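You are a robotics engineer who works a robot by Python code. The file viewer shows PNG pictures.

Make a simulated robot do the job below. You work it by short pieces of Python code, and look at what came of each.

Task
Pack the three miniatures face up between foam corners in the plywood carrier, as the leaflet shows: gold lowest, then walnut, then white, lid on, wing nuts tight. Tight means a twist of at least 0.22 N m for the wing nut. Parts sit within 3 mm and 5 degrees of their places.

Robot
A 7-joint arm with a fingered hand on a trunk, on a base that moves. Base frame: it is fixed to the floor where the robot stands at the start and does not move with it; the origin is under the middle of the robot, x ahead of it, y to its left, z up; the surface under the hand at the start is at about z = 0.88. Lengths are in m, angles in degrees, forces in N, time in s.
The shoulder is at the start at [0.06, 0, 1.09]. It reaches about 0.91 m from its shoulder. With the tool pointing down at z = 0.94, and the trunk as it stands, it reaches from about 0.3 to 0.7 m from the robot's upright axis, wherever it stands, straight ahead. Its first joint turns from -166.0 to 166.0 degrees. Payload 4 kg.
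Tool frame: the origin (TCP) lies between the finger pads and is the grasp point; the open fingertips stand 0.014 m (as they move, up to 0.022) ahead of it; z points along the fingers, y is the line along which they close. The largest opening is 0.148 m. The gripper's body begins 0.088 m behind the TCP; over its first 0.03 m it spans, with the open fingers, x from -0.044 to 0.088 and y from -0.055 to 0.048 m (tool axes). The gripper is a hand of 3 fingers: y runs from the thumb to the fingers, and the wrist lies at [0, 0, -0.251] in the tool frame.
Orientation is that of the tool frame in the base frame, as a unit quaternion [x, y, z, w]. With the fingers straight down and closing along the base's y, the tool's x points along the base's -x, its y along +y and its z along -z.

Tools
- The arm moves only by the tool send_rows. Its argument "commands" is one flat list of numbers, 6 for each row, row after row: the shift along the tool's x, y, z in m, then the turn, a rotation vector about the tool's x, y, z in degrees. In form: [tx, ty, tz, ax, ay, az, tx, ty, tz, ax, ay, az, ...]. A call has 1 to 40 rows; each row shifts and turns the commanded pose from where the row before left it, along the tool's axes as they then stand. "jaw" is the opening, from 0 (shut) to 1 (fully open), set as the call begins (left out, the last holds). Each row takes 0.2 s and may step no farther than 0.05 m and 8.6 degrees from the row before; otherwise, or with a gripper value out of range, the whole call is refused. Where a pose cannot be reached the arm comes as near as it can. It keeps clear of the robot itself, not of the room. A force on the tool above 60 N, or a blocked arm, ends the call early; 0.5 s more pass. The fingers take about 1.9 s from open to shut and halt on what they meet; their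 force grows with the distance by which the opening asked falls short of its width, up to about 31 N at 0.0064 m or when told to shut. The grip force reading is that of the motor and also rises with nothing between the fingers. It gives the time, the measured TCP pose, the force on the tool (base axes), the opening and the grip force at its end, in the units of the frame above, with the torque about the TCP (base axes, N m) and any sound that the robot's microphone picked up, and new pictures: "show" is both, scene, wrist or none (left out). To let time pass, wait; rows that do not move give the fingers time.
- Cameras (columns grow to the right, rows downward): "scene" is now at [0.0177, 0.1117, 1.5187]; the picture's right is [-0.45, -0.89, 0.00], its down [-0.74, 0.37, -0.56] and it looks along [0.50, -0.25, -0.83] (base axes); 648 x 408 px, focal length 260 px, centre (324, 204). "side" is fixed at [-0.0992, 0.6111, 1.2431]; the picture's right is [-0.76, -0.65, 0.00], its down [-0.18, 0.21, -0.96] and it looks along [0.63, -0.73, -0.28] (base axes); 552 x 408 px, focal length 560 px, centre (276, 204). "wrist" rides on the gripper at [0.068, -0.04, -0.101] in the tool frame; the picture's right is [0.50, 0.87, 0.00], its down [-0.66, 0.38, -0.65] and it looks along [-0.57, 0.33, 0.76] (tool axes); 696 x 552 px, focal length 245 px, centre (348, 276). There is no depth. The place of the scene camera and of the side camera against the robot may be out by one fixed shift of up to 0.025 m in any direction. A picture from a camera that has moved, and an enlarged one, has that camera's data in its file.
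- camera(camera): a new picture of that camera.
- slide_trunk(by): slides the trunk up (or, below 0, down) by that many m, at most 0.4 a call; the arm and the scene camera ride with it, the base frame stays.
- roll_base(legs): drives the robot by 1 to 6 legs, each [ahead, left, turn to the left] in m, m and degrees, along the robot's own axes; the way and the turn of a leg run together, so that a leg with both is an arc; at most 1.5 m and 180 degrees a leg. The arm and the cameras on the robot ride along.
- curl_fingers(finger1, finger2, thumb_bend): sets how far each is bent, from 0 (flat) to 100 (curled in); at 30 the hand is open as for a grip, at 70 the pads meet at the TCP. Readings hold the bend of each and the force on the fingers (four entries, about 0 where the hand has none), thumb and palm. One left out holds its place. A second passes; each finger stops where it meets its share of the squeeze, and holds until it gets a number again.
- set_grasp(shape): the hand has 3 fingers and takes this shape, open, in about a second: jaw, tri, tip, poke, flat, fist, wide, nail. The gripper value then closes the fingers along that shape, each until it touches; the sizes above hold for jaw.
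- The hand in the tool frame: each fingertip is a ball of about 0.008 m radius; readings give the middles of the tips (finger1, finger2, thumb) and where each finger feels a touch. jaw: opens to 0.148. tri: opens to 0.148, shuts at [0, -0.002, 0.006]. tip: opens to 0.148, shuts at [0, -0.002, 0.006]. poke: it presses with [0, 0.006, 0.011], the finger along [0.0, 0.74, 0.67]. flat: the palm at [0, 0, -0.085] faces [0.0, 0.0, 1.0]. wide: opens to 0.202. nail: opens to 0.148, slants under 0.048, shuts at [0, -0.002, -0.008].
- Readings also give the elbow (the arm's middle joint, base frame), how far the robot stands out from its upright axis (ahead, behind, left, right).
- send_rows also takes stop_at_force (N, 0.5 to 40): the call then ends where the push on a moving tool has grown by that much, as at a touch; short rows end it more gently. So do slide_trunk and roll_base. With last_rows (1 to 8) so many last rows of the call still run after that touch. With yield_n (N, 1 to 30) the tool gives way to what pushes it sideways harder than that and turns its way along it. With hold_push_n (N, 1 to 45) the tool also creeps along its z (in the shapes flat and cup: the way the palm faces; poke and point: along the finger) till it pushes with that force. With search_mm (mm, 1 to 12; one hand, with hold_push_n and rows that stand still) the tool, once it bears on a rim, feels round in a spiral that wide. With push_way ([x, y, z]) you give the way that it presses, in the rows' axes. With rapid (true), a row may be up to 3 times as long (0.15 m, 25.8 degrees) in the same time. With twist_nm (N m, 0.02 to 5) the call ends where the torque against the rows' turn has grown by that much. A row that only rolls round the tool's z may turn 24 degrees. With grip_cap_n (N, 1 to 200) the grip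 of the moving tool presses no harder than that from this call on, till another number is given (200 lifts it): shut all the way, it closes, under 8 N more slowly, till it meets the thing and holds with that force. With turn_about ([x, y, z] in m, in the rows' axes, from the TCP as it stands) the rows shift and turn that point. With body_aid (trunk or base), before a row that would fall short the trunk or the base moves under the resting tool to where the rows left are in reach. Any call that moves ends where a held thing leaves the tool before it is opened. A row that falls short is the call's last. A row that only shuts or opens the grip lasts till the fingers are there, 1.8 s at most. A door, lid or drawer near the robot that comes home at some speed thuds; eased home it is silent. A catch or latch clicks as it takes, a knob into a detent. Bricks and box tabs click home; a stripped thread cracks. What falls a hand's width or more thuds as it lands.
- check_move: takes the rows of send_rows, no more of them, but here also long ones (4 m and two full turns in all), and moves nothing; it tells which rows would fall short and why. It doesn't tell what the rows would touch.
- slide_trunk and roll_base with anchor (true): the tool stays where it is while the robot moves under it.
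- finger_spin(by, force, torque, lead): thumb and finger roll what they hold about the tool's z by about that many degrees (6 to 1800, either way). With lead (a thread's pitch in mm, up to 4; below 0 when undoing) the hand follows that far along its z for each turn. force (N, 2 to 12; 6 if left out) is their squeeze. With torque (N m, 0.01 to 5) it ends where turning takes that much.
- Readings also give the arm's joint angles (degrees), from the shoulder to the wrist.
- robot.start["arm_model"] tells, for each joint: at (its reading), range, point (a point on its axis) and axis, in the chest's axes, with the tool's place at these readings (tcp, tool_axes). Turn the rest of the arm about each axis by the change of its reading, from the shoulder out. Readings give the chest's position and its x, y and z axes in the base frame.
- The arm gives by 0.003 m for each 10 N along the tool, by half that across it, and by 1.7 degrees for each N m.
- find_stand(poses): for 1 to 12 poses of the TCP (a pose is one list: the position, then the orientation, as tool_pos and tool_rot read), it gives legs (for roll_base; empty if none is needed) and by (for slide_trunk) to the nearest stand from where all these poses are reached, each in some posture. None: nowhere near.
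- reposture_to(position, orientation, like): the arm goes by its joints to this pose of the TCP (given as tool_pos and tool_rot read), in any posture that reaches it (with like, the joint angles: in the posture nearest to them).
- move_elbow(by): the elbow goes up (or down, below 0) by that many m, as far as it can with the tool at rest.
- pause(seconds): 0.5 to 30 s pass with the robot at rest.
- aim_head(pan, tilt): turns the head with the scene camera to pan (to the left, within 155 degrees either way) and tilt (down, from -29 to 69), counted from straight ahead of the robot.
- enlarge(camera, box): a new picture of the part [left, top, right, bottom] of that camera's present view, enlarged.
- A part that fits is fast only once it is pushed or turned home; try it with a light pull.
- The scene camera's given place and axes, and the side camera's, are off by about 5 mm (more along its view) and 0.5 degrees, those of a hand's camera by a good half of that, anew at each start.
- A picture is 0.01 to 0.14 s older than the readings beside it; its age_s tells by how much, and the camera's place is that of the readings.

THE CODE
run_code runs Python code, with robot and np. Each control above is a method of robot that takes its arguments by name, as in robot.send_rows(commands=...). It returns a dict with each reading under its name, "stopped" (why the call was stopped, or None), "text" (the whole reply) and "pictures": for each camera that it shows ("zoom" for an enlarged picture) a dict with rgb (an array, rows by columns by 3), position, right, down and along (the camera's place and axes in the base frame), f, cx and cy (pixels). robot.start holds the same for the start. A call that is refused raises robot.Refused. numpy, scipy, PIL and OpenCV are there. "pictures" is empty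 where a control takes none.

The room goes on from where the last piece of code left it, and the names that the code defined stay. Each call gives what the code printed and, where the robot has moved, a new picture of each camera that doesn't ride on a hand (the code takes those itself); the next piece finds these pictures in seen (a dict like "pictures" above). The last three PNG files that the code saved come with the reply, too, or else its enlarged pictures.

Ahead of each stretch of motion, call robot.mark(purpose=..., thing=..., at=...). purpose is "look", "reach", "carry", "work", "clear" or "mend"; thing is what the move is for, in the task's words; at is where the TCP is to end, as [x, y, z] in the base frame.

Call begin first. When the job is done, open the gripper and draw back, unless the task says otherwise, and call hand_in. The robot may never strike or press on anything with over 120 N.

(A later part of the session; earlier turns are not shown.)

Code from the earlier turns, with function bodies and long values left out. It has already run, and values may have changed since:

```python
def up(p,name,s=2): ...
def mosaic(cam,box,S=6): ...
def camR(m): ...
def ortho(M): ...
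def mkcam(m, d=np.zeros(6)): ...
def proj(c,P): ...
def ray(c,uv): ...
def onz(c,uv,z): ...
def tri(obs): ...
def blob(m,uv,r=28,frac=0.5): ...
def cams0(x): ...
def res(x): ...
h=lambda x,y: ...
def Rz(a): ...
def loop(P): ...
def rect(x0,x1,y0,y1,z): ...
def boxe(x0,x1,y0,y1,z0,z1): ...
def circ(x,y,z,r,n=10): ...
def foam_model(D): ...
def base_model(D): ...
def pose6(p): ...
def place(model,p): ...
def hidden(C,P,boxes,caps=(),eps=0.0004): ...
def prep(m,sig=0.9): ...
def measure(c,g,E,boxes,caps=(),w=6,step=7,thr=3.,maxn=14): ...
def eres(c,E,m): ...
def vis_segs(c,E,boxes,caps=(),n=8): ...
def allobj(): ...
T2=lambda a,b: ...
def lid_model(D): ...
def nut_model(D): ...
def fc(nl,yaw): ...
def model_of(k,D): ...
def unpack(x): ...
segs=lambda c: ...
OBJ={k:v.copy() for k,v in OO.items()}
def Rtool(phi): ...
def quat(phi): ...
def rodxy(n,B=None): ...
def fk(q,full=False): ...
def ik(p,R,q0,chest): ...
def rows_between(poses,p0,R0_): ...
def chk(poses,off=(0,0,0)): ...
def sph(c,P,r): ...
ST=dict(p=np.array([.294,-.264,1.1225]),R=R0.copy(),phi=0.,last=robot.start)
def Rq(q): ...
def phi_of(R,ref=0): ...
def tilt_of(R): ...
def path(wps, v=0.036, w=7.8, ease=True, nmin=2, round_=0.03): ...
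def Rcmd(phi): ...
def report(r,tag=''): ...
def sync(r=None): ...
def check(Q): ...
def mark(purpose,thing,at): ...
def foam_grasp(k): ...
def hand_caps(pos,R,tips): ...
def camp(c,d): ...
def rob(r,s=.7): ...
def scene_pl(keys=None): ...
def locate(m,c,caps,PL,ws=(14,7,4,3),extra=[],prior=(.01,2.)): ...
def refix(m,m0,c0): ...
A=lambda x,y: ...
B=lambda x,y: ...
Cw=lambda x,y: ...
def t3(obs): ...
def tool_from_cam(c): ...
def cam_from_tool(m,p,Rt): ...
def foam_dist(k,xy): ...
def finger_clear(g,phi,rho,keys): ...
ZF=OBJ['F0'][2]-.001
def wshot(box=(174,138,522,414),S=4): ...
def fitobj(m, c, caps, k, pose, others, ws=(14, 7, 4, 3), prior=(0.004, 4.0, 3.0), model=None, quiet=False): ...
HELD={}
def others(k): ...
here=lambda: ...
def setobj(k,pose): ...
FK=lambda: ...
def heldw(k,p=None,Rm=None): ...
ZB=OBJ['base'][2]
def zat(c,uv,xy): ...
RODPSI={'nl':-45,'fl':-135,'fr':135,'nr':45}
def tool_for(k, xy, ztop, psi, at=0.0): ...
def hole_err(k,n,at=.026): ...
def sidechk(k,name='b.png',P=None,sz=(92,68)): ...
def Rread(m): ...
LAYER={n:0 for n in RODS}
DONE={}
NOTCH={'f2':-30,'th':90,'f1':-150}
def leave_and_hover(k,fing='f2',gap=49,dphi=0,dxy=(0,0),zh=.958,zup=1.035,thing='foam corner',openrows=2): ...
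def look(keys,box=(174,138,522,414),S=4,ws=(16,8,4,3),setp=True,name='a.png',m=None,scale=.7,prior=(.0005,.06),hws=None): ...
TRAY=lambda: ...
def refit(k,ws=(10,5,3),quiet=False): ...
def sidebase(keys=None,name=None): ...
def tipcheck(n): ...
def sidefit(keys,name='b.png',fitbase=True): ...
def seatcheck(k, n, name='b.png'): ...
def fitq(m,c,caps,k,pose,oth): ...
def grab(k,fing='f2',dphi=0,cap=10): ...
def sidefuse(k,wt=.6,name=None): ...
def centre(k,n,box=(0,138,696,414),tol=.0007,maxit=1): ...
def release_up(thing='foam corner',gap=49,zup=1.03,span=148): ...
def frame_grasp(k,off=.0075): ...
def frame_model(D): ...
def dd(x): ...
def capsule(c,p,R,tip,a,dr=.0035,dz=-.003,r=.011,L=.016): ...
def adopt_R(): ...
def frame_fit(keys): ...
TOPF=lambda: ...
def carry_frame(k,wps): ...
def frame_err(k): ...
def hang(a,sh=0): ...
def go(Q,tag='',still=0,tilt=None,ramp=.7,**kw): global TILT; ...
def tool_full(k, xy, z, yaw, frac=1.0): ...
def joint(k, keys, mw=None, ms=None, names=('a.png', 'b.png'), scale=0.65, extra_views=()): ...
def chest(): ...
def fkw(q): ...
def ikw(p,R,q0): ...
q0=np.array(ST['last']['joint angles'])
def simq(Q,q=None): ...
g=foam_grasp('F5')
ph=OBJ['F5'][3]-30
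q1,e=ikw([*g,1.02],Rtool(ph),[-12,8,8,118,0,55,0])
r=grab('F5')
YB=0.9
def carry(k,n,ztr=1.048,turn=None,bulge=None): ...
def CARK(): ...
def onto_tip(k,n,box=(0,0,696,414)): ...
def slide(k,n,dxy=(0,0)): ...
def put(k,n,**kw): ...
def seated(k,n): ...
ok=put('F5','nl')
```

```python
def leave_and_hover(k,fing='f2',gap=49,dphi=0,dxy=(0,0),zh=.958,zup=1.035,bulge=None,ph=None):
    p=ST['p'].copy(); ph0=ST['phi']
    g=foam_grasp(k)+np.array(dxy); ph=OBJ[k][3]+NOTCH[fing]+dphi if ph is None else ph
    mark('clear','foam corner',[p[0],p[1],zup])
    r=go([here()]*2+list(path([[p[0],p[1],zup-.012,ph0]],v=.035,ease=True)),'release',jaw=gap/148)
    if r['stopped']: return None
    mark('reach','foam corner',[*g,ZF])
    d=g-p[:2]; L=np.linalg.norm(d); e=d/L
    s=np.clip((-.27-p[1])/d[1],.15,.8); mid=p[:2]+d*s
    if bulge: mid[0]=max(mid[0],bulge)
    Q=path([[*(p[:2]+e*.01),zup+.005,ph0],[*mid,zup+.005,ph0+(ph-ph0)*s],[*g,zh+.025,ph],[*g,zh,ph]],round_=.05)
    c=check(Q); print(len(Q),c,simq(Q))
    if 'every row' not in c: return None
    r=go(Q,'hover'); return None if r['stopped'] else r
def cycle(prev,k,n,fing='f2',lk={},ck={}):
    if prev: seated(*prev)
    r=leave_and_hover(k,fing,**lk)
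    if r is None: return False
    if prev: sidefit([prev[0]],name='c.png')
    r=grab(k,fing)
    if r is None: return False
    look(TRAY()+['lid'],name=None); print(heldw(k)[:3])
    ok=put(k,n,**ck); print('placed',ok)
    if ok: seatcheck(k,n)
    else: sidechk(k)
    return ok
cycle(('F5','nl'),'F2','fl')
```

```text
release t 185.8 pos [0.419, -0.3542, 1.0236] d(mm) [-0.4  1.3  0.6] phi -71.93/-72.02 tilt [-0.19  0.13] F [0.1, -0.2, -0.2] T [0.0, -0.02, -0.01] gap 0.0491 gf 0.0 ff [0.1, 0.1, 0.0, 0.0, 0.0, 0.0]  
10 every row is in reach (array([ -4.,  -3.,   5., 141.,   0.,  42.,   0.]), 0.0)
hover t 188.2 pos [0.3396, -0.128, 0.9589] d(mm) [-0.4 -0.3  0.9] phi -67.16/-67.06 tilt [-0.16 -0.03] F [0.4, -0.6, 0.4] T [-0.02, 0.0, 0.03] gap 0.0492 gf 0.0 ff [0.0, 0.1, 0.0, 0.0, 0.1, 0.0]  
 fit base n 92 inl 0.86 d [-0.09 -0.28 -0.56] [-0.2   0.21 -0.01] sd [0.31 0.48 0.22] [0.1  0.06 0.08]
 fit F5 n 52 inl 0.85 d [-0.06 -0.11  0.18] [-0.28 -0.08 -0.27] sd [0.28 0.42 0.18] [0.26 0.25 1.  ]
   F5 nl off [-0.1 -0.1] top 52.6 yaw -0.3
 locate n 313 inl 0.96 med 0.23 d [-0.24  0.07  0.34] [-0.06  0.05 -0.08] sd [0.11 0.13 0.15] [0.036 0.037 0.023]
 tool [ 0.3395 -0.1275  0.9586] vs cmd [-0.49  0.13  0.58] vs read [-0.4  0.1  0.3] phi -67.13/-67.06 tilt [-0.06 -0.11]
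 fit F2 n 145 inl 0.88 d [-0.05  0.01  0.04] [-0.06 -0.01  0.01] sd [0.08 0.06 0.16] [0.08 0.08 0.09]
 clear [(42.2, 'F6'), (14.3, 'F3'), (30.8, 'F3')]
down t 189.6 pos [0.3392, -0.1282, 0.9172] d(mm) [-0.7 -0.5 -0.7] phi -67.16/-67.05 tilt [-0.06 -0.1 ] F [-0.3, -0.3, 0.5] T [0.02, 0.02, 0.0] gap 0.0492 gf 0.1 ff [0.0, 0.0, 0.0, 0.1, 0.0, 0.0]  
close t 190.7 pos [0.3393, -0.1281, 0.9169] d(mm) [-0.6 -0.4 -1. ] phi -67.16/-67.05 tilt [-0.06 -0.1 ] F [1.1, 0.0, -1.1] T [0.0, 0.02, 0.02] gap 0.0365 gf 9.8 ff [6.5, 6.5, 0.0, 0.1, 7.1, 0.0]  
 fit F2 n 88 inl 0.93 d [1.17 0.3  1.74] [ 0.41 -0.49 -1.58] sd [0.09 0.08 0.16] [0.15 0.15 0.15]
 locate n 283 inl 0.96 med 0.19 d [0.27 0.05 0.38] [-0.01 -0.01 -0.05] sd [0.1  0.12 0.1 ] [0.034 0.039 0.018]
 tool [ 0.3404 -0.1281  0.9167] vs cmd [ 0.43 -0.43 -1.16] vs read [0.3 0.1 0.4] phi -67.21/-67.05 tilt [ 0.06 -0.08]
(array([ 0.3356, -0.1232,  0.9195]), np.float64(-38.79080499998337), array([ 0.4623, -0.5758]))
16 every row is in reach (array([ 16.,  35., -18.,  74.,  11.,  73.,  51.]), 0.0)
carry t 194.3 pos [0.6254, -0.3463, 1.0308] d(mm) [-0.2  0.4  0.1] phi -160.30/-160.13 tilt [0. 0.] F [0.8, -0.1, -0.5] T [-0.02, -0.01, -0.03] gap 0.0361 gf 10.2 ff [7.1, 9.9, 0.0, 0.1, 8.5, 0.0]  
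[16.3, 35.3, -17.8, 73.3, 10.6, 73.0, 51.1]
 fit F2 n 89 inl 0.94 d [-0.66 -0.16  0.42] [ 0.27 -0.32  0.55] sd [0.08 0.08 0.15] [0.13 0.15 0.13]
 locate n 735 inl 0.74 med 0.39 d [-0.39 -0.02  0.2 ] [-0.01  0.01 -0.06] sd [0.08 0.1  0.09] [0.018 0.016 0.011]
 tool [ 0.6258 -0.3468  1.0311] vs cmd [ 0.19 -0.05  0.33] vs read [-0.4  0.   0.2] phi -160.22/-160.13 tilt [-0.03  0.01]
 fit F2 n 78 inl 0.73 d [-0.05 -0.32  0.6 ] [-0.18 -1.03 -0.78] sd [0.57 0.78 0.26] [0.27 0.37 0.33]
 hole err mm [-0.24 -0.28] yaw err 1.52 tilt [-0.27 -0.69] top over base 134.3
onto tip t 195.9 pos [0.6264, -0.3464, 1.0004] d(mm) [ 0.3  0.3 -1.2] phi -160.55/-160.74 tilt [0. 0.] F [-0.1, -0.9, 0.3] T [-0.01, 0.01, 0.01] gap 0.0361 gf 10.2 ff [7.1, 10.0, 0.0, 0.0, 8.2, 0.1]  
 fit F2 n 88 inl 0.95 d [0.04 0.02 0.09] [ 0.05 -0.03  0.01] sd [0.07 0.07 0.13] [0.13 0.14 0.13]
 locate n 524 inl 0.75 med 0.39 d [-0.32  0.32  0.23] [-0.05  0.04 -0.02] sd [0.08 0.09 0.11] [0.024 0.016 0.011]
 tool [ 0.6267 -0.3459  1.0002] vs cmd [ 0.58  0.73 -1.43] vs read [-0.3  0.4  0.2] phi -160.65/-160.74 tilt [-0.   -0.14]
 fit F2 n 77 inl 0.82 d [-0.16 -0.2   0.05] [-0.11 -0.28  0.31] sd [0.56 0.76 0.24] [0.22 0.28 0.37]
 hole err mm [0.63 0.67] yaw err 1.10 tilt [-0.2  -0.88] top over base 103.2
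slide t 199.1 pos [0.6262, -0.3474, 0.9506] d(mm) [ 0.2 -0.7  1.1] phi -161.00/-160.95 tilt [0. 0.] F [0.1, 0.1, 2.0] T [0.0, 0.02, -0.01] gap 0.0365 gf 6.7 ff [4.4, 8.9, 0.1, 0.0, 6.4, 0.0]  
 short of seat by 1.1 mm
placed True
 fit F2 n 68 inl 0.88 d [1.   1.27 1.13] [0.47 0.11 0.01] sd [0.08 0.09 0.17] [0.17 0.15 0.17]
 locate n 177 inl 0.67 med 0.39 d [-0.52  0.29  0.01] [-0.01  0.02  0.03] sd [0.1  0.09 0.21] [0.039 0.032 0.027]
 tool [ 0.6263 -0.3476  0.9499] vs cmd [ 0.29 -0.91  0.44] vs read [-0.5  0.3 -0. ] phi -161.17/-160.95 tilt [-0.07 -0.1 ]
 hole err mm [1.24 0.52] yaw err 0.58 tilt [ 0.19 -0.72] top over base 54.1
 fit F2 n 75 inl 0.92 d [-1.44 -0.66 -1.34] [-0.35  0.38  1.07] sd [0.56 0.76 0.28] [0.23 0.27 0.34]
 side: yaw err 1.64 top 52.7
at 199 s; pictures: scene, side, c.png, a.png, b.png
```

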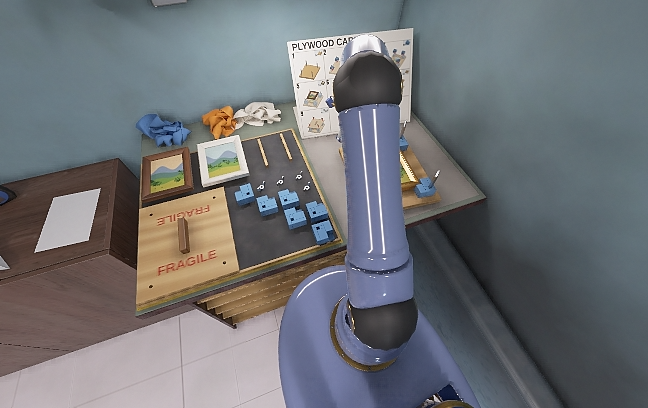

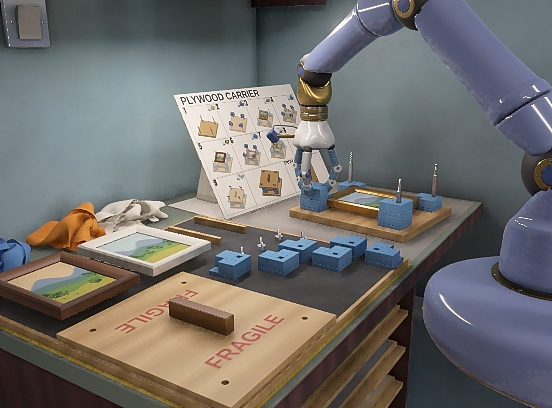

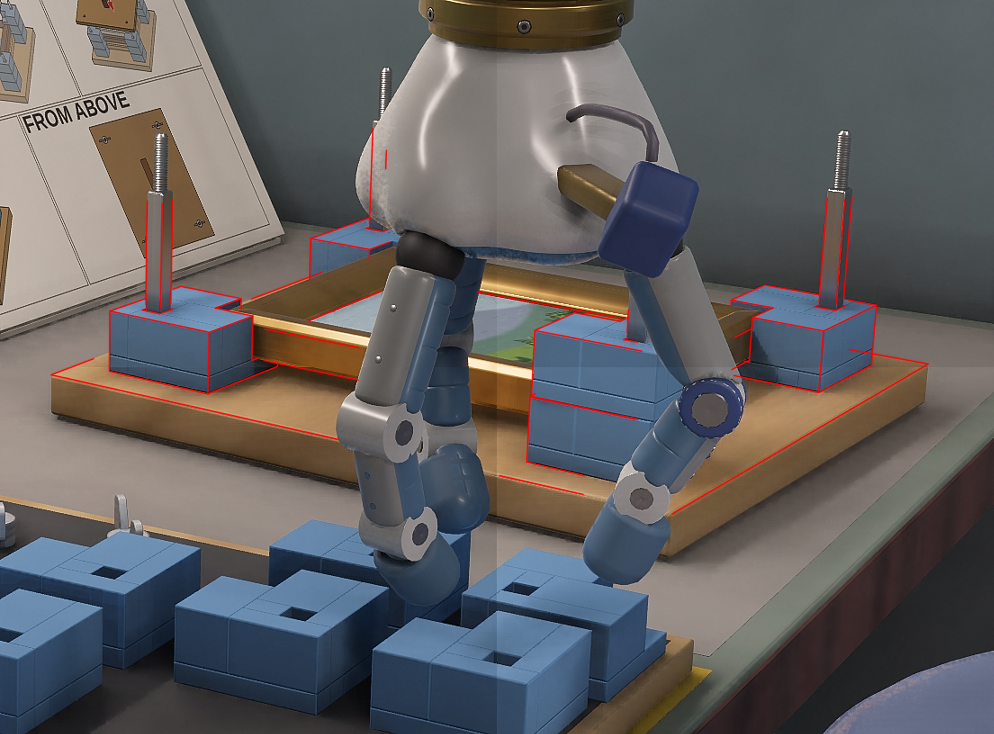

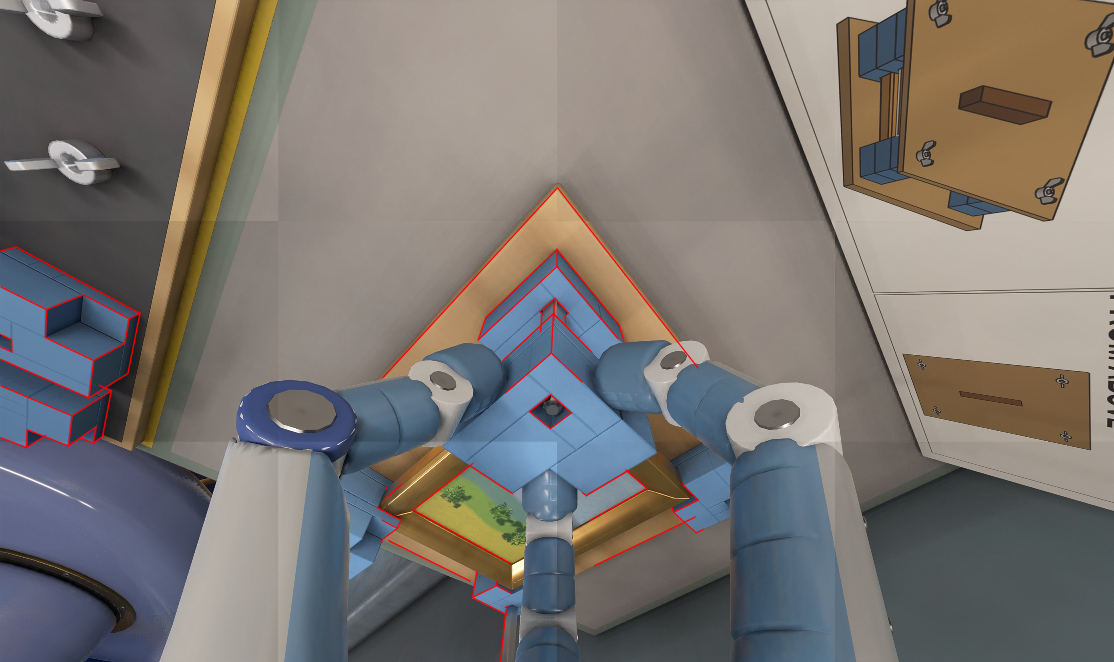

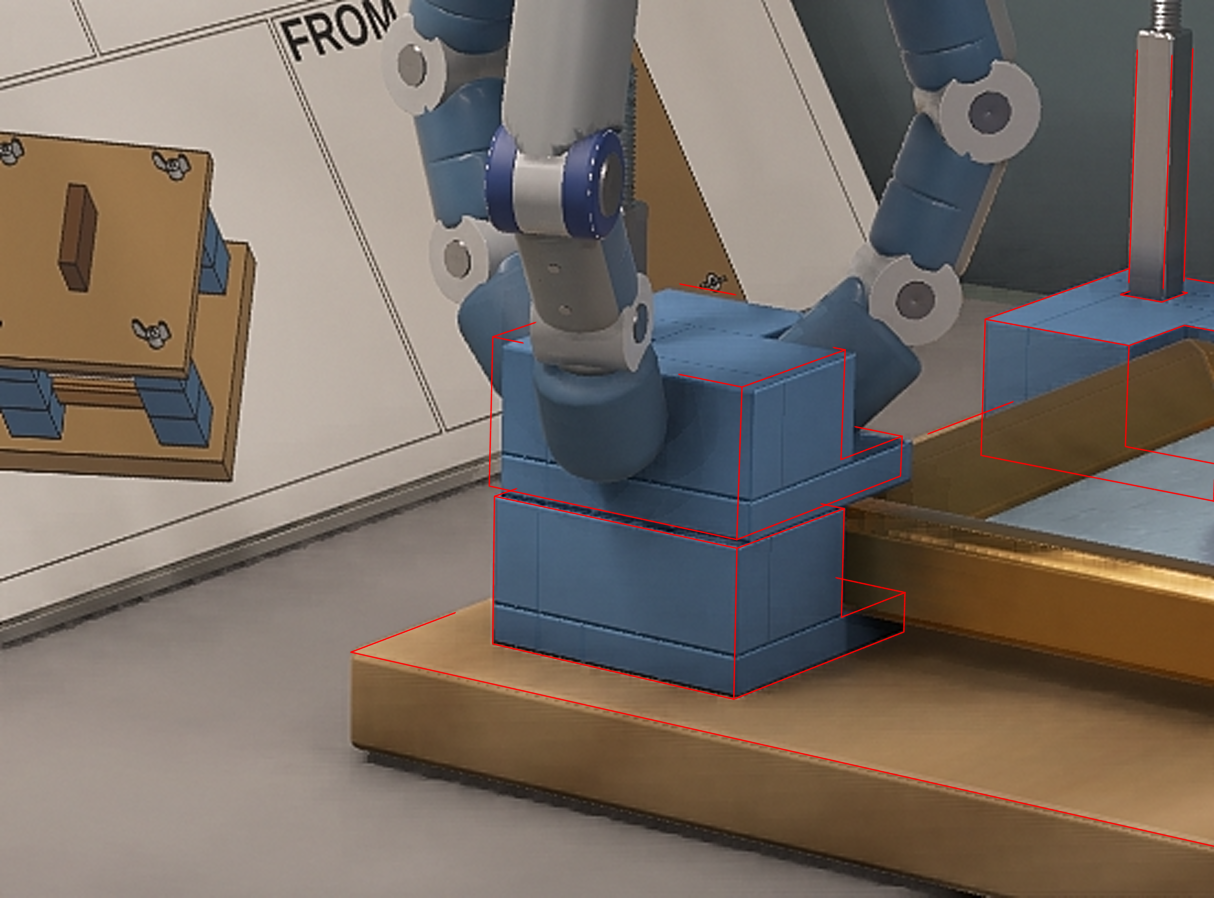

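```python
YB=.45
cycle(('F2','fl'),'F9','nr')
```

```text
release t 201.8 pos [0.6257, -0.3461, 1.0237] d(mm) [-0.3  0.6  0.7] phi -161.00/-160.95 tilt [ 0.02 -0.11] F [0.1, 0.1, -0.6] T [0.01, -0.03, -0.02] gap 0.0499 gf 0.0 ff [0.1, 0.0, 0.0, 0.0, 0.0, 0.0]  
15 every row is in reach (array([ -6.,  19.,   7., 112.,  -3.,  49.,   7.]), 0.0)
hover t 205.2 pos [0.4642, -0.0454, 0.9593] d(mm) [-1.5  0.   1.3] phi -67.00/-66.98 tilt [ 0.13 -0.22] F [-0.1, 0.3, -0.5] T [-0.03, 0.01, -0.02] gap 0.0499 gf 0.1 ff [0.1, 0.0, 0.0, 0.1, 0.1, 0.0]  
 fit base n 94 inl 0.93 d [-0.12 -0.29 -0.61] [-0.27  0.2   0.03] sd [0.34 0.62 0.27] [0.1  0.09 0.04]
 fit F2 n 69 inl 0.96 d [-0.3  -0.24  0.11] [-0.17 -0.03  0.79] sd [0.29 0.4  0.18] [0.21 0.21 0.28]
   F2 fl off [-0.3 -0.2] top 52.5 yaw 0.8
 locate n 225 inl 0.80 med 0.31 d [0.15 0.37 0.11] [-0.04 -0.02 -0.  ] sd [0.14 0.13 0.08] [0.034 0.043 0.021]
 tool [ 0.4645 -0.045   0.9594] vs cmd [-1.23  0.45  1.39] vs read [0.1 0.5 0.1] phi -67.03/-66.98 tilt [ 0.19 -0.15]
 fit F9 n 144 inl 0.92 d [ 0.04  0.03 -0.05] [-0.07 -0.04 -0.07] sd [0.07 0.06 0.15] [0.08 0.07 0.09]
 clear [(32.5, 'F11'), (20.6, 'F10'), (36.2, 'F6')]
down t 206.7 pos [0.4656, -0.0461, 0.916] d(mm) [-0.1 -0.7 -1.9] phi -67.16/-67.05 tilt [ 0.22 -0.29] F [-0.2, 0.4, 0.0] T [-0.01, -0.04, -0.01] gap 0.0499 gf 0.0 ff [0.0, 0.1, 0.0, 0.1, 0.0, 0.0]  
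close t 207.8 pos [0.4659, -0.0459, 0.9163] d(mm) [ 0.2 -0.5 -1.6] phi -67.16/-67.05 tilt [ 0.22 -0.29] F [0.6, 0.2, -0.4] T [-0.04, -0.04, 0.0] gap 0.0384 gf 9.6 ff [6.3, 6.2, 0.1, 0.1, 5.7, 0.1]  
 fit F9 n 88 inl 0.93 d [-0.19 -0.01  1.56] [-0.19 -0.32 -0.62] sd [0.09 0.07 0.15] [0.15 0.15 0.14]
 locate n 125 inl 0.83 med 0.20 d [-0.07  0.02  0.39] [ 0.01 -0.   -0.02] sd [0.12 0.14 0.1 ] [0.047 0.053 0.031]
 tool [ 0.4661 -0.0464  0.9167] vs cmd [ 0.37 -1.02 -1.17] vs read [-0.   0.   0.4] phi -67.18/-67.05 tilt [ 0.21 -0.15]
(array([ 0.46  , -0.0419,  0.9193]), np.float64(-37.7970515031378), array([ 0.0228, -0.4706]))
18 every row is in reach (array([  44.,   17.,  -15.,  101.,    5.,   63., -154.]), 0.0)
carry t 211.9 pos [0.4279, -0.5207, 1.0317] d(mm) [1.  0.5 0.8] phi 18.42/18.43 tilt [0. 0.] F [0.4, -0.4, -0.6] T [-0.01, 0.02, 0.0] gap 0.0373 gf 10.0 ff [7.5, 9.8, 0.1, 0.0, 6.9, 0.1]  
[44.5, 17.2, -14.3, 100.7, 4.7, 62.7, -153.8]
 fit F9 n 89 inl 0.97 d [0.64 0.66 0.16] [-0.88  0.46  0.72] sd [0.07 0.07 0.13] [0.13 0.13 0.12]
 locate n 372 inl 0.72 med 0.69 d [-0.27  0.64 -0.13] [ 0.11 -0.02 -0.25] sd [0.11 0.11 0.19] [0.036 0.019 0.015]
 tool [ 0.427  -0.5206  1.0313] vs cmd [0.11 0.56 0.38] vs read [-0.2  0.8  0. ] phi 18.33/18.43 tilt [0.11 0.04]
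 fit F9 n 72 inl 0.83 d [-0.29 -0.32 -0.3 ] [ 0.38  0.02 -0.78] sd [0.47 0.88 0.23] [0.28 0.31 0.47]
 hole err mm [0.43 0.66] yaw err 1.20 tilt [-0.46  0.28] top over base 133.5
onto tip t 213.6 pos [0.4266, -0.5231, 1.0024] d(mm) [ 0.1 -1.6  0.4] phi 17.61/17.68 tilt [-0.11 -0.02] F [0.6, 0.4, -1.5] T [-0.01, -0.02, 0.03] gap 0.0372 gf 9.6 ff [7.5, 9.9, 0.0, 0.0, 7.5, 0.0]  
 fit F9 n 89 inl 0.94 d [-0.03 -0.33  0.01] [ 0.17 -0.06  0.7 ] sd [0.07 0.07 0.13] [0.13 0.14 0.13]
 locate n 416 inl 0.72 med 0.59 d [-0.21  0.66  0.07] [-0.05  0.06 -0.02] sd [0.1  0.08 0.17] [0.034 0.015 0.011]
 tool [ 0.4269 -0.5233  1.0028] vs cmd [ 0.39 -1.86  0.72] vs read [-0.2  0.5  0. ] phi 17.56/17.68 tilt [-0.03  0.15]
 fit F9 n 72 inl 0.71 d [ 0.09 -0.12 -0.36] [ 0.23 -0.03 -0.73] sd [0.46 0.87 0.24] [0.31 0.31 0.45]
 hole err mm [ 0.34 -2.17] yaw err 1.13 tilt [-0.43  0.34] top over base 105.2
centre t 214.1 pos [0.4258, -0.5208, 1.0007] d(mm) [-0.8  0.4 -0.6] phi 17.14/17.00 tilt [-0.11 -0.02] F [0.1, 0.2, 0.0] T [0.0, -0.03, 0.04] gap 0.0371 gf 9.7 ff [7.6, 10.1, 0.0, 0.0, 7.3, 0.1]  
 fit F9 n 90 inl 0.94 d [-0.03  0.02  0.02] [-0.06 -0.03  0.08] sd [0.07 0.07 0.13] [0.14 0.14 0.12]
 locate n 420 inl 0.69 med 0.62 d [ 0.34 -0.02  1.05] [-0.02 -0.09 -0.07] sd [0.1  0.09 0.18] [0.035 0.016 0.011]
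 tool [ 0.4261 -0.5208  1.0013] vs cmd [-0.49  0.38  0.07] vs read [0.2 0.1 1. ] phi 17.05/17.00 tilt [-0.04  0.04]
 fit F9 n 72 inl 0.74 d [ 0.19 -0.09 -0.23] [ 0.31  0.05 -0.79] sd [0.46 0.87 0.24] [0.3  0.31 0.45]
 hole err mm [-0.45  0.35] yaw err 0.70 tilt [-0.5   0.21] top over base 103.8
slide t 217.2 pos [0.4263, -0.5211, 0.9502] d(mm) [-0.3  0.1  0.2] phi 16.55/16.75 tilt [-0.1  -0.13] F [-0.4, -3.6, 0.6] T [-0.01, 0.0, 0.02] gap 0.0376 gf 10.3 ff [8.0, 11.1, 0.1, 0.0, 9.3, 0.0]  
 short of seat by 0.2 mm
placed True
 fit F9 n 75 inl 0.80 d [-0.15 -0.67  0.34] [ 0.59 -0.06  0.03] sd [0.08 0.09 0.16] [0.16 0.16 0.14]
 locate n 196 inl 0.77 med 0.47 d [-0.36 -0.16  0.7 ] [ 0.04  0.05 -0.08] sd [0.1 0.1 0.2] [0.039 0.03  0.025]
 tool [ 0.4259 -0.5216  0.9505] vs cmd [-0.67 -0.38  0.51] vs read [-0.2 -0.2  0.7] phi 16.55/16.75 tilt [-0.    0.03]
 hole err mm [-0.81 -0.75] yaw err 0.23 tilt [0.13 0.14] top over base 53.3
 fit F9 n 68 inl 0.74 d [ 1.01  0.61 -0.97] [-0.19 -0.12 -1.43] sd [0.46 0.87 0.29] [0.31 0.28 0.48]
 side: yaw err -1.20 top 52.4
at 217 s; pictures: scene, side, c.png, a.png, b.png
```

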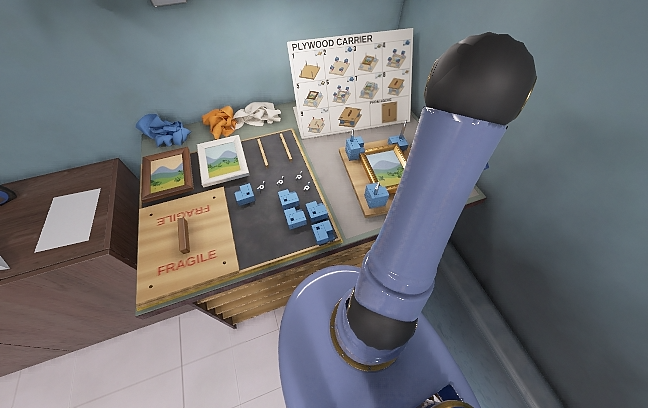

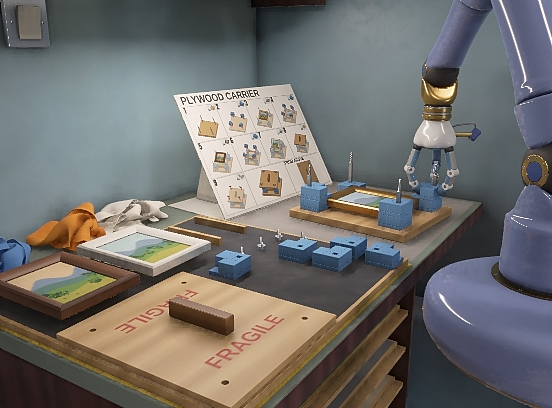

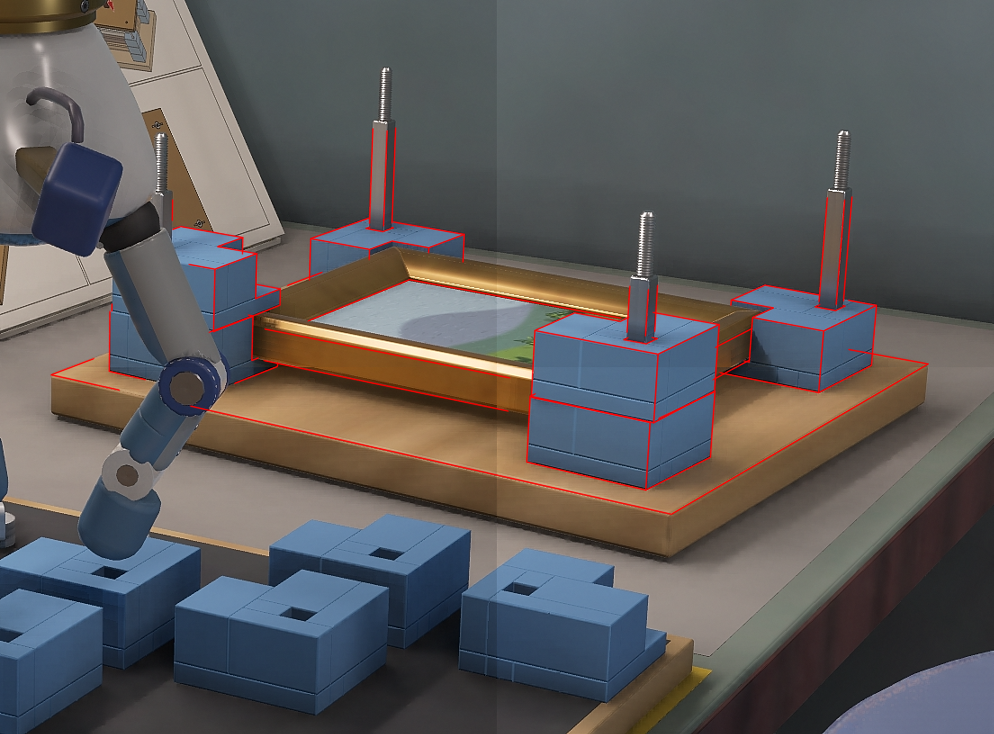

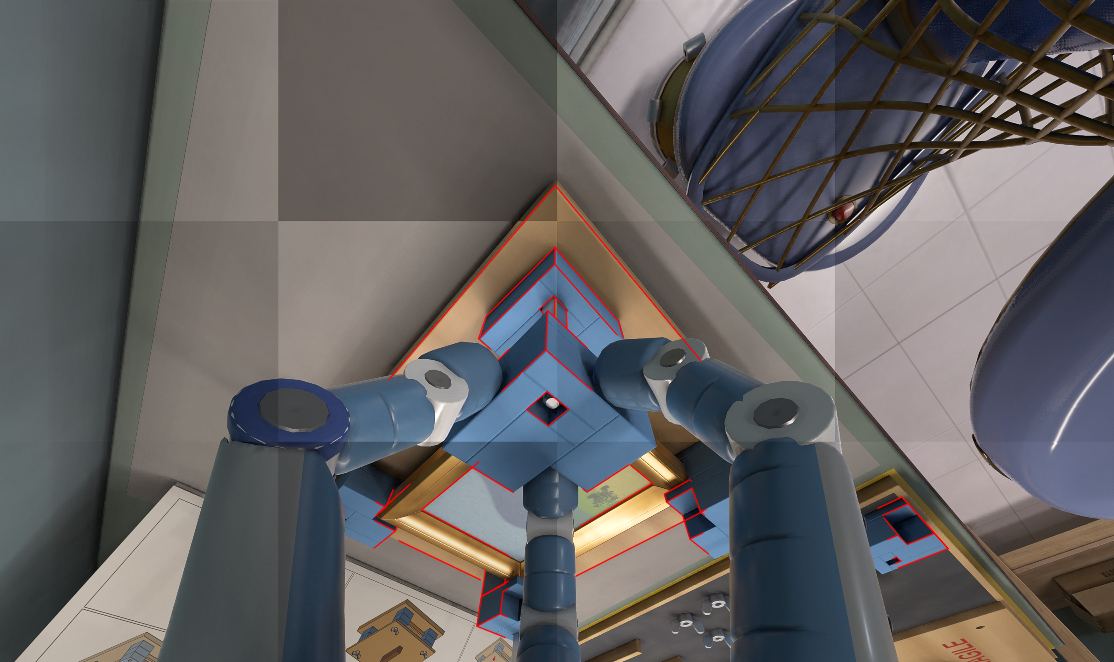

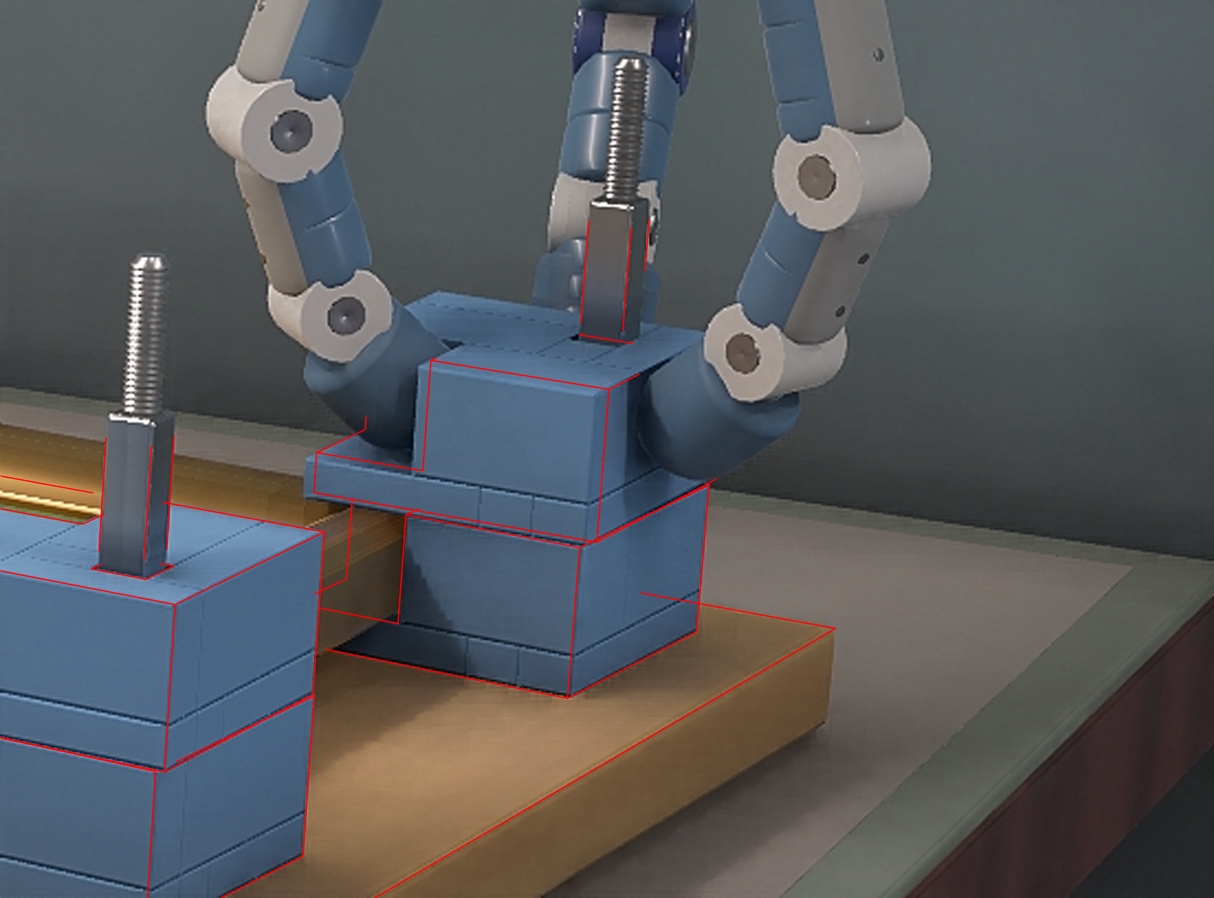

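```python
YB=.45
cycle(('F9','nr'),'F6','fr',fing='th',lk=dict(bulge=.46),ck=dict(turn=-186))
```

```text
release t 219.8 pos [0.4274, -0.5205, 1.0227] d(mm) [ 0.8  0.7 -0.3] phi 16.55/16.75 tilt [-0.1  -0.13] F [0.6, 0.6, 0.0] T [-0.01, 0.0, -0.01] gap 0.0505 gf 0.1 ff [0.0, 0.0, 0.0, 0.0, 0.1, 0.1]  
15 every row is in reach (array([   9.,    7.,   15.,  129.,   -3.,   44., -120.]), 0.0)
hover t 223.4 pos [0.406, -0.1167, 0.9579] d(mm) [-1.3  1.4 -0.1] phi 53.08/52.85 tilt [0.05 0.15] F [0.2, -1.0, 0.1] T [0.03, -0.02, -0.03] gap 0.0505 gf 0.1 ff [0.1, 0.0, 0.0, 0.0, 0.0, 0.0]  
 fit base n 50 inl 0.88 d [-0.27 -0.18 -0.49] [-0.27  0.24  0.02] sd [0.38 0.64 0.28] [0.14 0.09 0.06]
 fit F9 n 114 inl 0.87 d [ 0.73  0.33 -0.13] [-0.27 -0.07  0.11] sd [0.22 0.44 0.15] [0.18 0.19 0.23]
   F9 nr off [0.7 0.3] top 52.3 yaw 0.1
 locate n 300 inl 0.89 med 0.38 d [-0.05  1.15  0.2 ] [-0.07 -0.08 -0.04] sd [0.12 0.06 0.16] [0.03  0.028 0.023]
 tool [ 0.4072 -0.1166  0.957 ] vs cmd [-0.14  1.58 -1.04] vs read [-0.2  1.1  0.1] phi 52.92/52.85 tilt [0.11 0.23]
 fit F6 n 181 inl 0.89 d [-0.02 -0.02 -0.04] [ 0.08 -0.06  0.05] sd [0.03 0.05 0.11] [0.08 0.08 0.07]
 clear [(30.7, 'F3'), (42.1, 'F10'), (20.5, 'F7')]
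down t 224.8 pos [0.4073, -0.1189, 0.9192] d(mm) [-0.  -0.7  1.3] phi 52.87/52.91 tilt [0.21 0.1 ] F [-1.1, -0.6, -0.3] T [0.0, 0.01, 0.0] gap 0.0505 gf 0.1 ff [0.0, 0.0, 0.1, 0.0, 0.0, 0.0]  
close t 225.9 pos [0.4074, -0.1188, 0.9193] d(mm) [ 0.1 -0.6  1.4] phi 52.98/52.91 tilt [0.26 0.26] F [0.0, 0.5, -0.1] T [0.0, 0.03, -0.02] gap 0.036 gf 9.9 ff [5.4, 5.5, 0.0, 0.1, 5.6, 0.1]  
 fit F6 n 125 inl 0.85 d [ 0.22 -0.1  -0.45] [ 0.23 -0.29 -0.55] sd [0.04 0.06 0.09] [0.11 0.18 0.11]
 locate n 263 inl 0.86 med 0.29 d [-0.49  0.4  -0.58] [-0.02 -0.04 -0.05] sd [0.08 0.04 0.07] [0.021 0.032 0.025]
 tool [ 0.4068 -0.1191  0.9183] vs cmd [-0.54 -0.97  0.47] vs read [-0.6  0.4 -0.6] phi 52.92/52.91 tilt [0.13 0.2 ]
(array([ 0.401 , -0.1147,  0.9189]), np.float64(-37.63347063431197), array([ 0.3582, -0.0879]))
27 every row is in reach (array([ 33.,  50., -23.,  47.,  18.,  85.,   7.]), 0.0)
carry t 231.8 pos [0.6353, -0.5141, 1.035] d(mm) [ 2.8 -0.8 -0.9] phi -131.59/-131.78 tilt [0.16 0.2 ] F [0.2, -0.4, -0.5] T [-0.03, -0.01, -0.01] gap 0.0355 gf 10.0 ff [7.1, 7.2, 0.0, 0.0, 6.8, 0.1]  
[33.8, 51.0, -22.7, 45.4, 17.6, 86.3, 6.9]
 fit F6 n 126 inl 0.81 d [-0.96  0.85 -1.78] [-0.33 -0.72  0.5 ] sd [0.04 0.06 0.11] [0.12 0.12 0.09]
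 locate n 434 inl 0.56 med 0.83 d [0.12 0.38 0.56] [-0.08  0.06 -0.04] sd [0.16 0.16 0.14] [0.036 0.038 0.023]
 tool [ 0.6346 -0.5132  1.0352] vs cmd [ 2.13  0.04 -0.66] vs read [0.  0.5 0.5] phi -131.74/-131.78 tilt [0.22 0.13]
 fit F6 n 84 inl 0.99 d [ 0.12 -0.33  0.06] [0.37 0.18 0.13] sd [0.52 0.82 0.24] [0.28 0.31 0.32]
 hole err mm [1.4  0.77] yaw err 0.98 tilt [-0.33 -0.28] top over base 133.7
onto tip t 233.5 pos [0.6339, -0.5143, 1.0063] d(mm) [ 0.6 -0.2  0.3] phi -132.10/-132.30 tilt [0.27 0.24] F [0.3, 0.7, -0.4] T [-0.01, 0.01, 0.0] gap 0.0351 gf 10.2 ff [6.5, 7.0, 0.0, 0.0, 7.5, 0.0]  
 fit F6 n 129 inl 0.92 d [-0.06  1.25 -0.81] [-1.2   0.45  1.2 ] sd [0.04 0.05 0.1 ] [0.11 0.11 0.09]
 locate n 397 inl 0.59 med 0.81 d [0.38 0.09 0.49] [-0.1  -0.01 -0.04] sd [0.13 0.14 0.13] [0.036 0.037 0.023]
 tool [ 0.634  -0.5139  1.0065] vs cmd [0.75 0.18 0.45] vs read [0.4 0.2 0.4] phi -132.16/-132.30 tilt [0.33 0.14]
 fit F6 n 85 inl 0.96 d [ 0.02 -0.39  0.01] [ 0.87 -0.03 -0.05] sd [0.52 0.82 0.29] [0.36 0.36 0.31]
 hole err mm [0.51 0.83] yaw err 1.76 tilt [-1.42  0.17] top over base 104.1
centre t 234.0 pos [0.6328, -0.5151, 1.0065] d(mm) [-0.8 -0.3  0.7] phi -133.74/-133.61 tilt [0.06 0.15] F [-0.8, -0.6, 0.3] T [0.0, -0.03, 0.0] gap 0.0361 gf 10.0 ff [7.2, 6.0, 0.0, 0.0, 8.4, 0.0]  
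 fit F6 n 129 inl 0.91 d [-0.48  0.45  0.08] [ 0.29 -0.03  0.09] sd [0.04 0.05 0.1 ] [0.11 0.11 0.09]
 locate n 330 inl 0.58 med 0.70 d [-0.02 -0.28 -0.52] [-0.1  -0.1   0.16] sd [0.14 0.15 0.17] [0.046 0.037 0.023]
 tool [ 0.6332 -0.5146  1.0055] vs cmd [-0.39  0.14 -0.33] vs read [ 0.2 -0.2 -0.7] phi -133.50/-133.61 tilt [0.35 0.24]
 fit F6 n 85 inl 0.99 d [-0.08 -0.53  0.31] [0.81 0.02 0.11] sd [0.52 0.82 0.26] [0.3  0.33 0.32]
 hole err mm [-0.96  0.52] yaw err 0.51 tilt [-1.1   0.28] top over base 103.4
slide t 237.5 pos [0.6341, -0.5166, 0.9571] d(mm) [-0.  -1.2  2.3] phi -133.74/-133.67 tilt [0.06 0.15] F [3.6, -4.3, 0.9] T [-0.03, -0.03, -0.06] gap 0.0373 gf 9.7 ff [7.8, 6.2, 0.1, 0.1, 10.0, 0.0] STOP stopped in row 14: the force on the tool changed by as much as was asked; the commanded pose now lies on the row's line, as far along as the tool got
 short of seat by 2.3 mm
placed True
 fit F6 n 111 inl 0.78 d [-0.63  1.05  0.12] [-1.57 -0.99  0.68] sd [0.06 0.07 0.15] [0.13 0.18 0.11]
 locate n 82 inl 0.93 med 0.37 d [0.19 0.   0.03] [ 0.02 -0.04  0.05] sd [0.15 0.16 0.26] [0.054 0.051 0.043]
 tool [ 0.6345 -0.5166  0.9573] vs cmd [0.39 0.01 0.19] vs read [ 0.3 -0.1  0.1] phi -133.70/-133.67 tilt [0.25 0.05]
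 hole err mm [ 0.27 -0.95] yaw err 1.02 tilt [-2.77 -0.92] top over base 55.2
 fit F6 n 85 inl 0.85 d [ 0.04 -0.3   0.11] [ 0.59 -0.17  0.33] sd [0.52 0.81 0.28] [0.3  0.31 0.34]
 side: yaw err 1.33 top 55.3
at 238 s; pictures: scene, side, c.png, a.png, b.png
```

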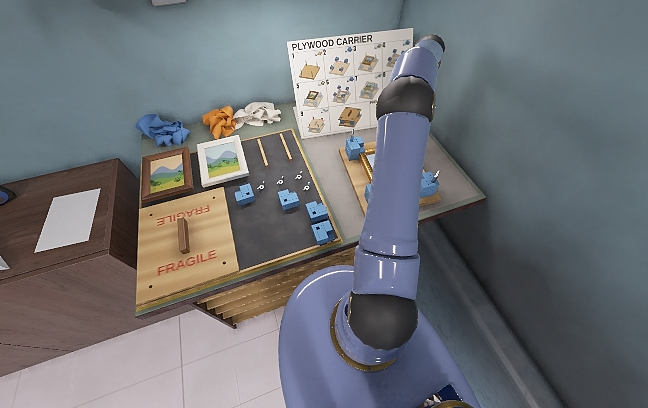

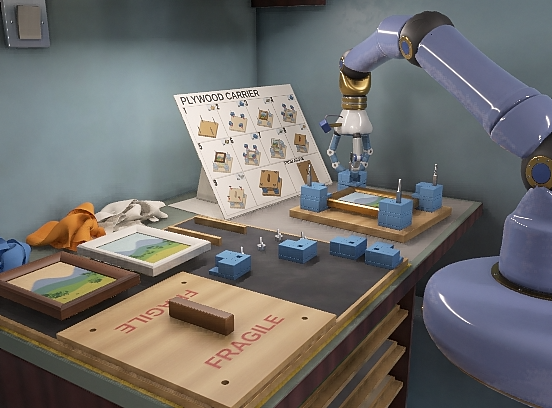

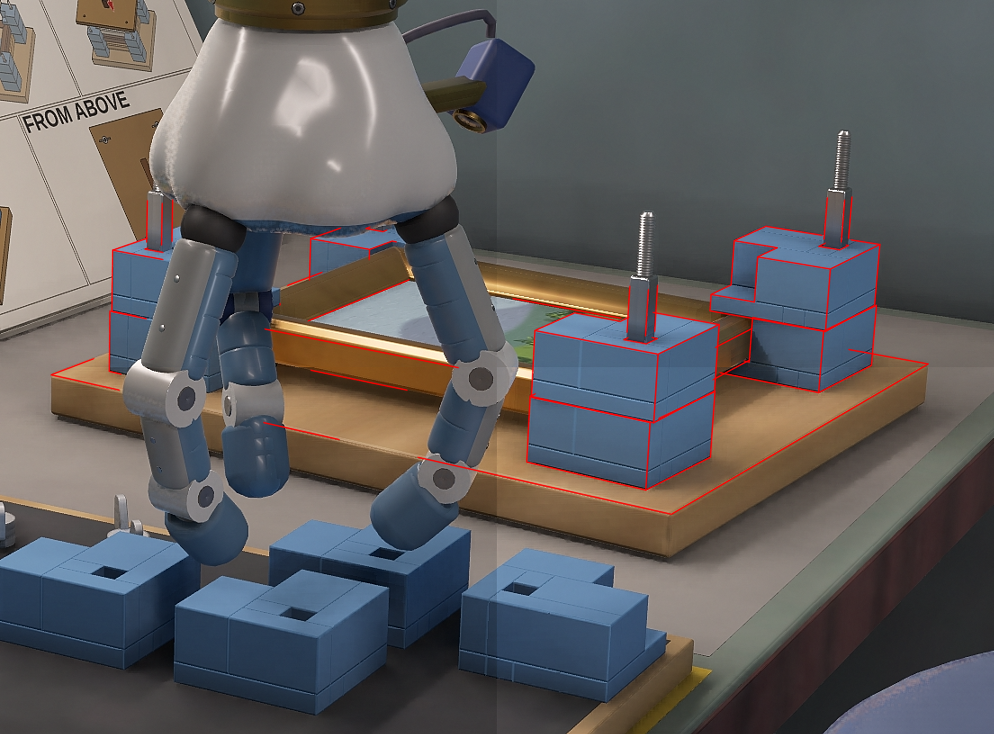

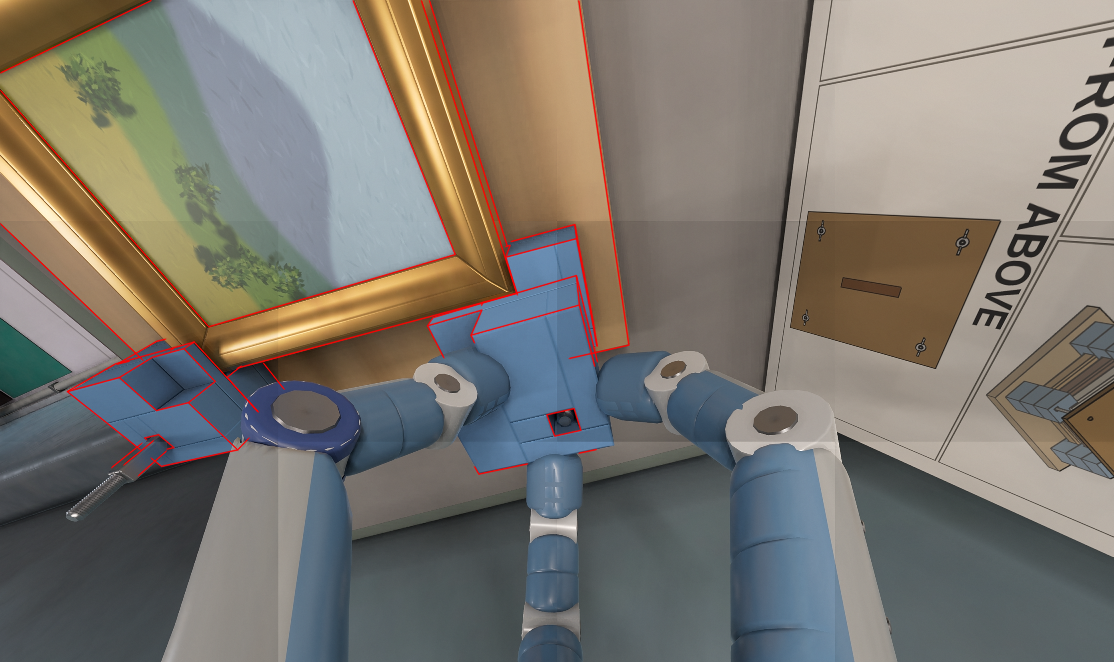

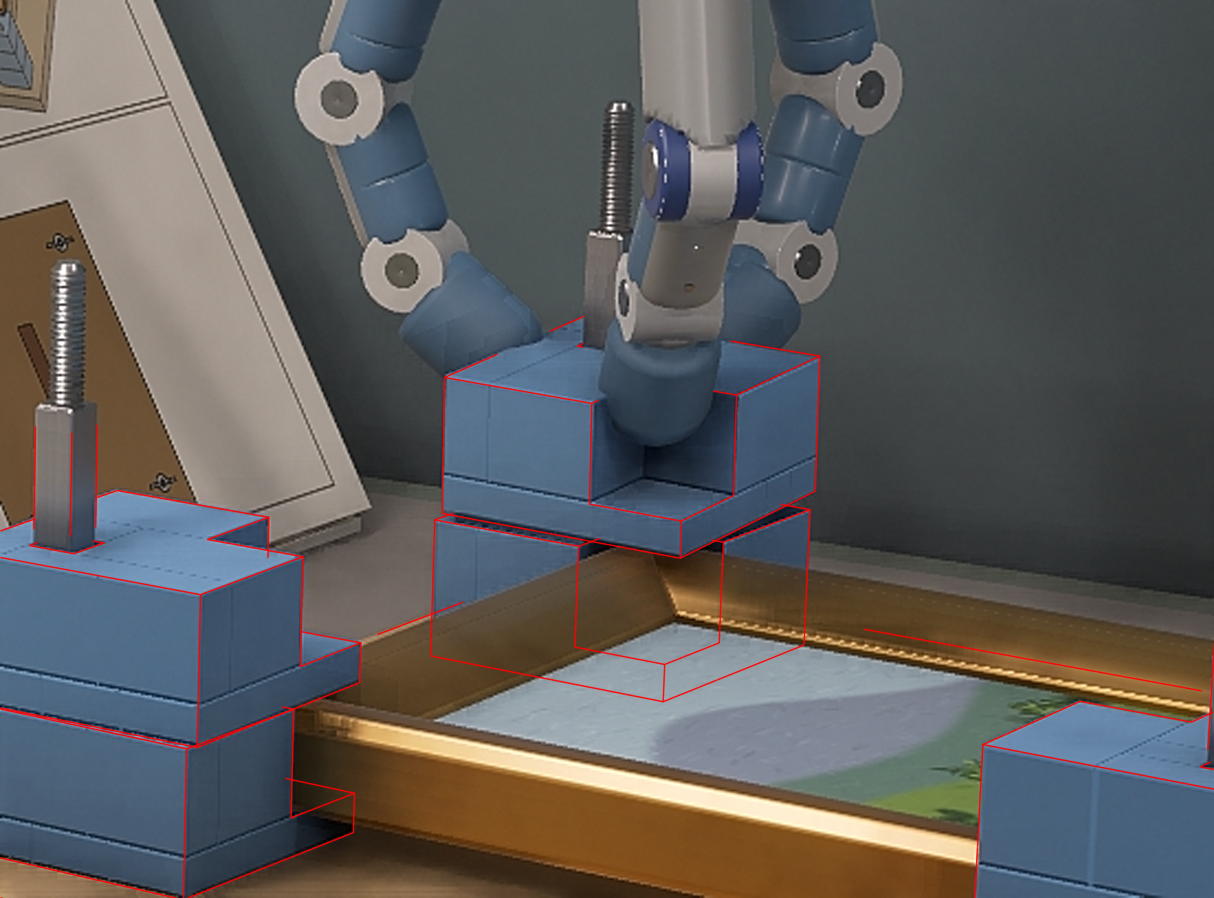

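```python
import inspect
seated('F6','fr')
p=ST['p'].copy(); mark('clear','foam corner',[p[0],p[1],1.04])
r=go([here()]*3,'open',jaw=49/148)
sidefit(['F6','F9','F5','F2'],name='c.png')
look(CARK(),box=(174,138,522,414),name='a.png',ws=(8,4,3),setp=False)
```

```text
open t 239.9 pos [0.6341, -0.5166, 0.9568] d(mm) [ 0.   0.  -0.3] phi -133.59/-133.67 tilt [0.06 0.15] F [1.1, 0.6, -0.5] T [-0.01, 0.0, -0.02] gap 0.049 gf 0.0 ff [0.1, 0.1, 0.0, 0.0, 0.1, 0.0]  
 fit base n 61 inl 0.92 d [-0.16 -0.23 -0.51] [-0.28  0.19  0.03] sd [0.36 0.58 0.28] [0.12 0.09 0.06]
 fit F6 n 87 inl 0.89 d [-0.03 -0.06  0.02] [0.13 0.19 0.52] sd [0.29 0.42 0.16] [0.21 0.2  0.32]
   F6 fr off [-0.  -0.1] top 52.4 yaw 0.5
 fit F9 n 114 inl 0.88 d [ 0.06 -0.01  0.  ] [-0.31 -0.02  0.04] sd [0.22 0.44 0.15] [0.18 0.19 0.23]
   F9 nr off [0.8 0.3] top 52.3 yaw 0.1
 fit F5 n 108 inl 0.89 d [ 0.21  0.01 -0.01] [-0.24  0.05 -0.29] sd [0.23 0.42 0.15] [0.17 0.18 0.22]
   F5 nl off [ 0.2 -0.1] top 52.6 yaw -0.6
 fit F2 n 113 inl 0.98 d [-0.03 -0.03 -0.03] [-0.22 -0.04  0.11] sd [0.29 0.39 0.15] [0.16 0.17 0.27]
   F2 fl off [-0.3 -0.3] top 52.5 yaw 0.9
 locate n 235 inl 0.82 med 0.56 d [ 0.06 -0.22  0.56] [-0.08 -0.06 -0.  ] sd [0.1  0.11 0.11] [0.048 0.039 0.033]
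 tool [ 0.6345 -0.5166  0.9574] vs cmd [ 0.38 -0.05  0.32] vs read [ 0.2 -0.1  0.5] phi -133.66/-133.67 tilt [0.36 0.04]
at 240 s; pictures: scene, side, c.png, a.png
```

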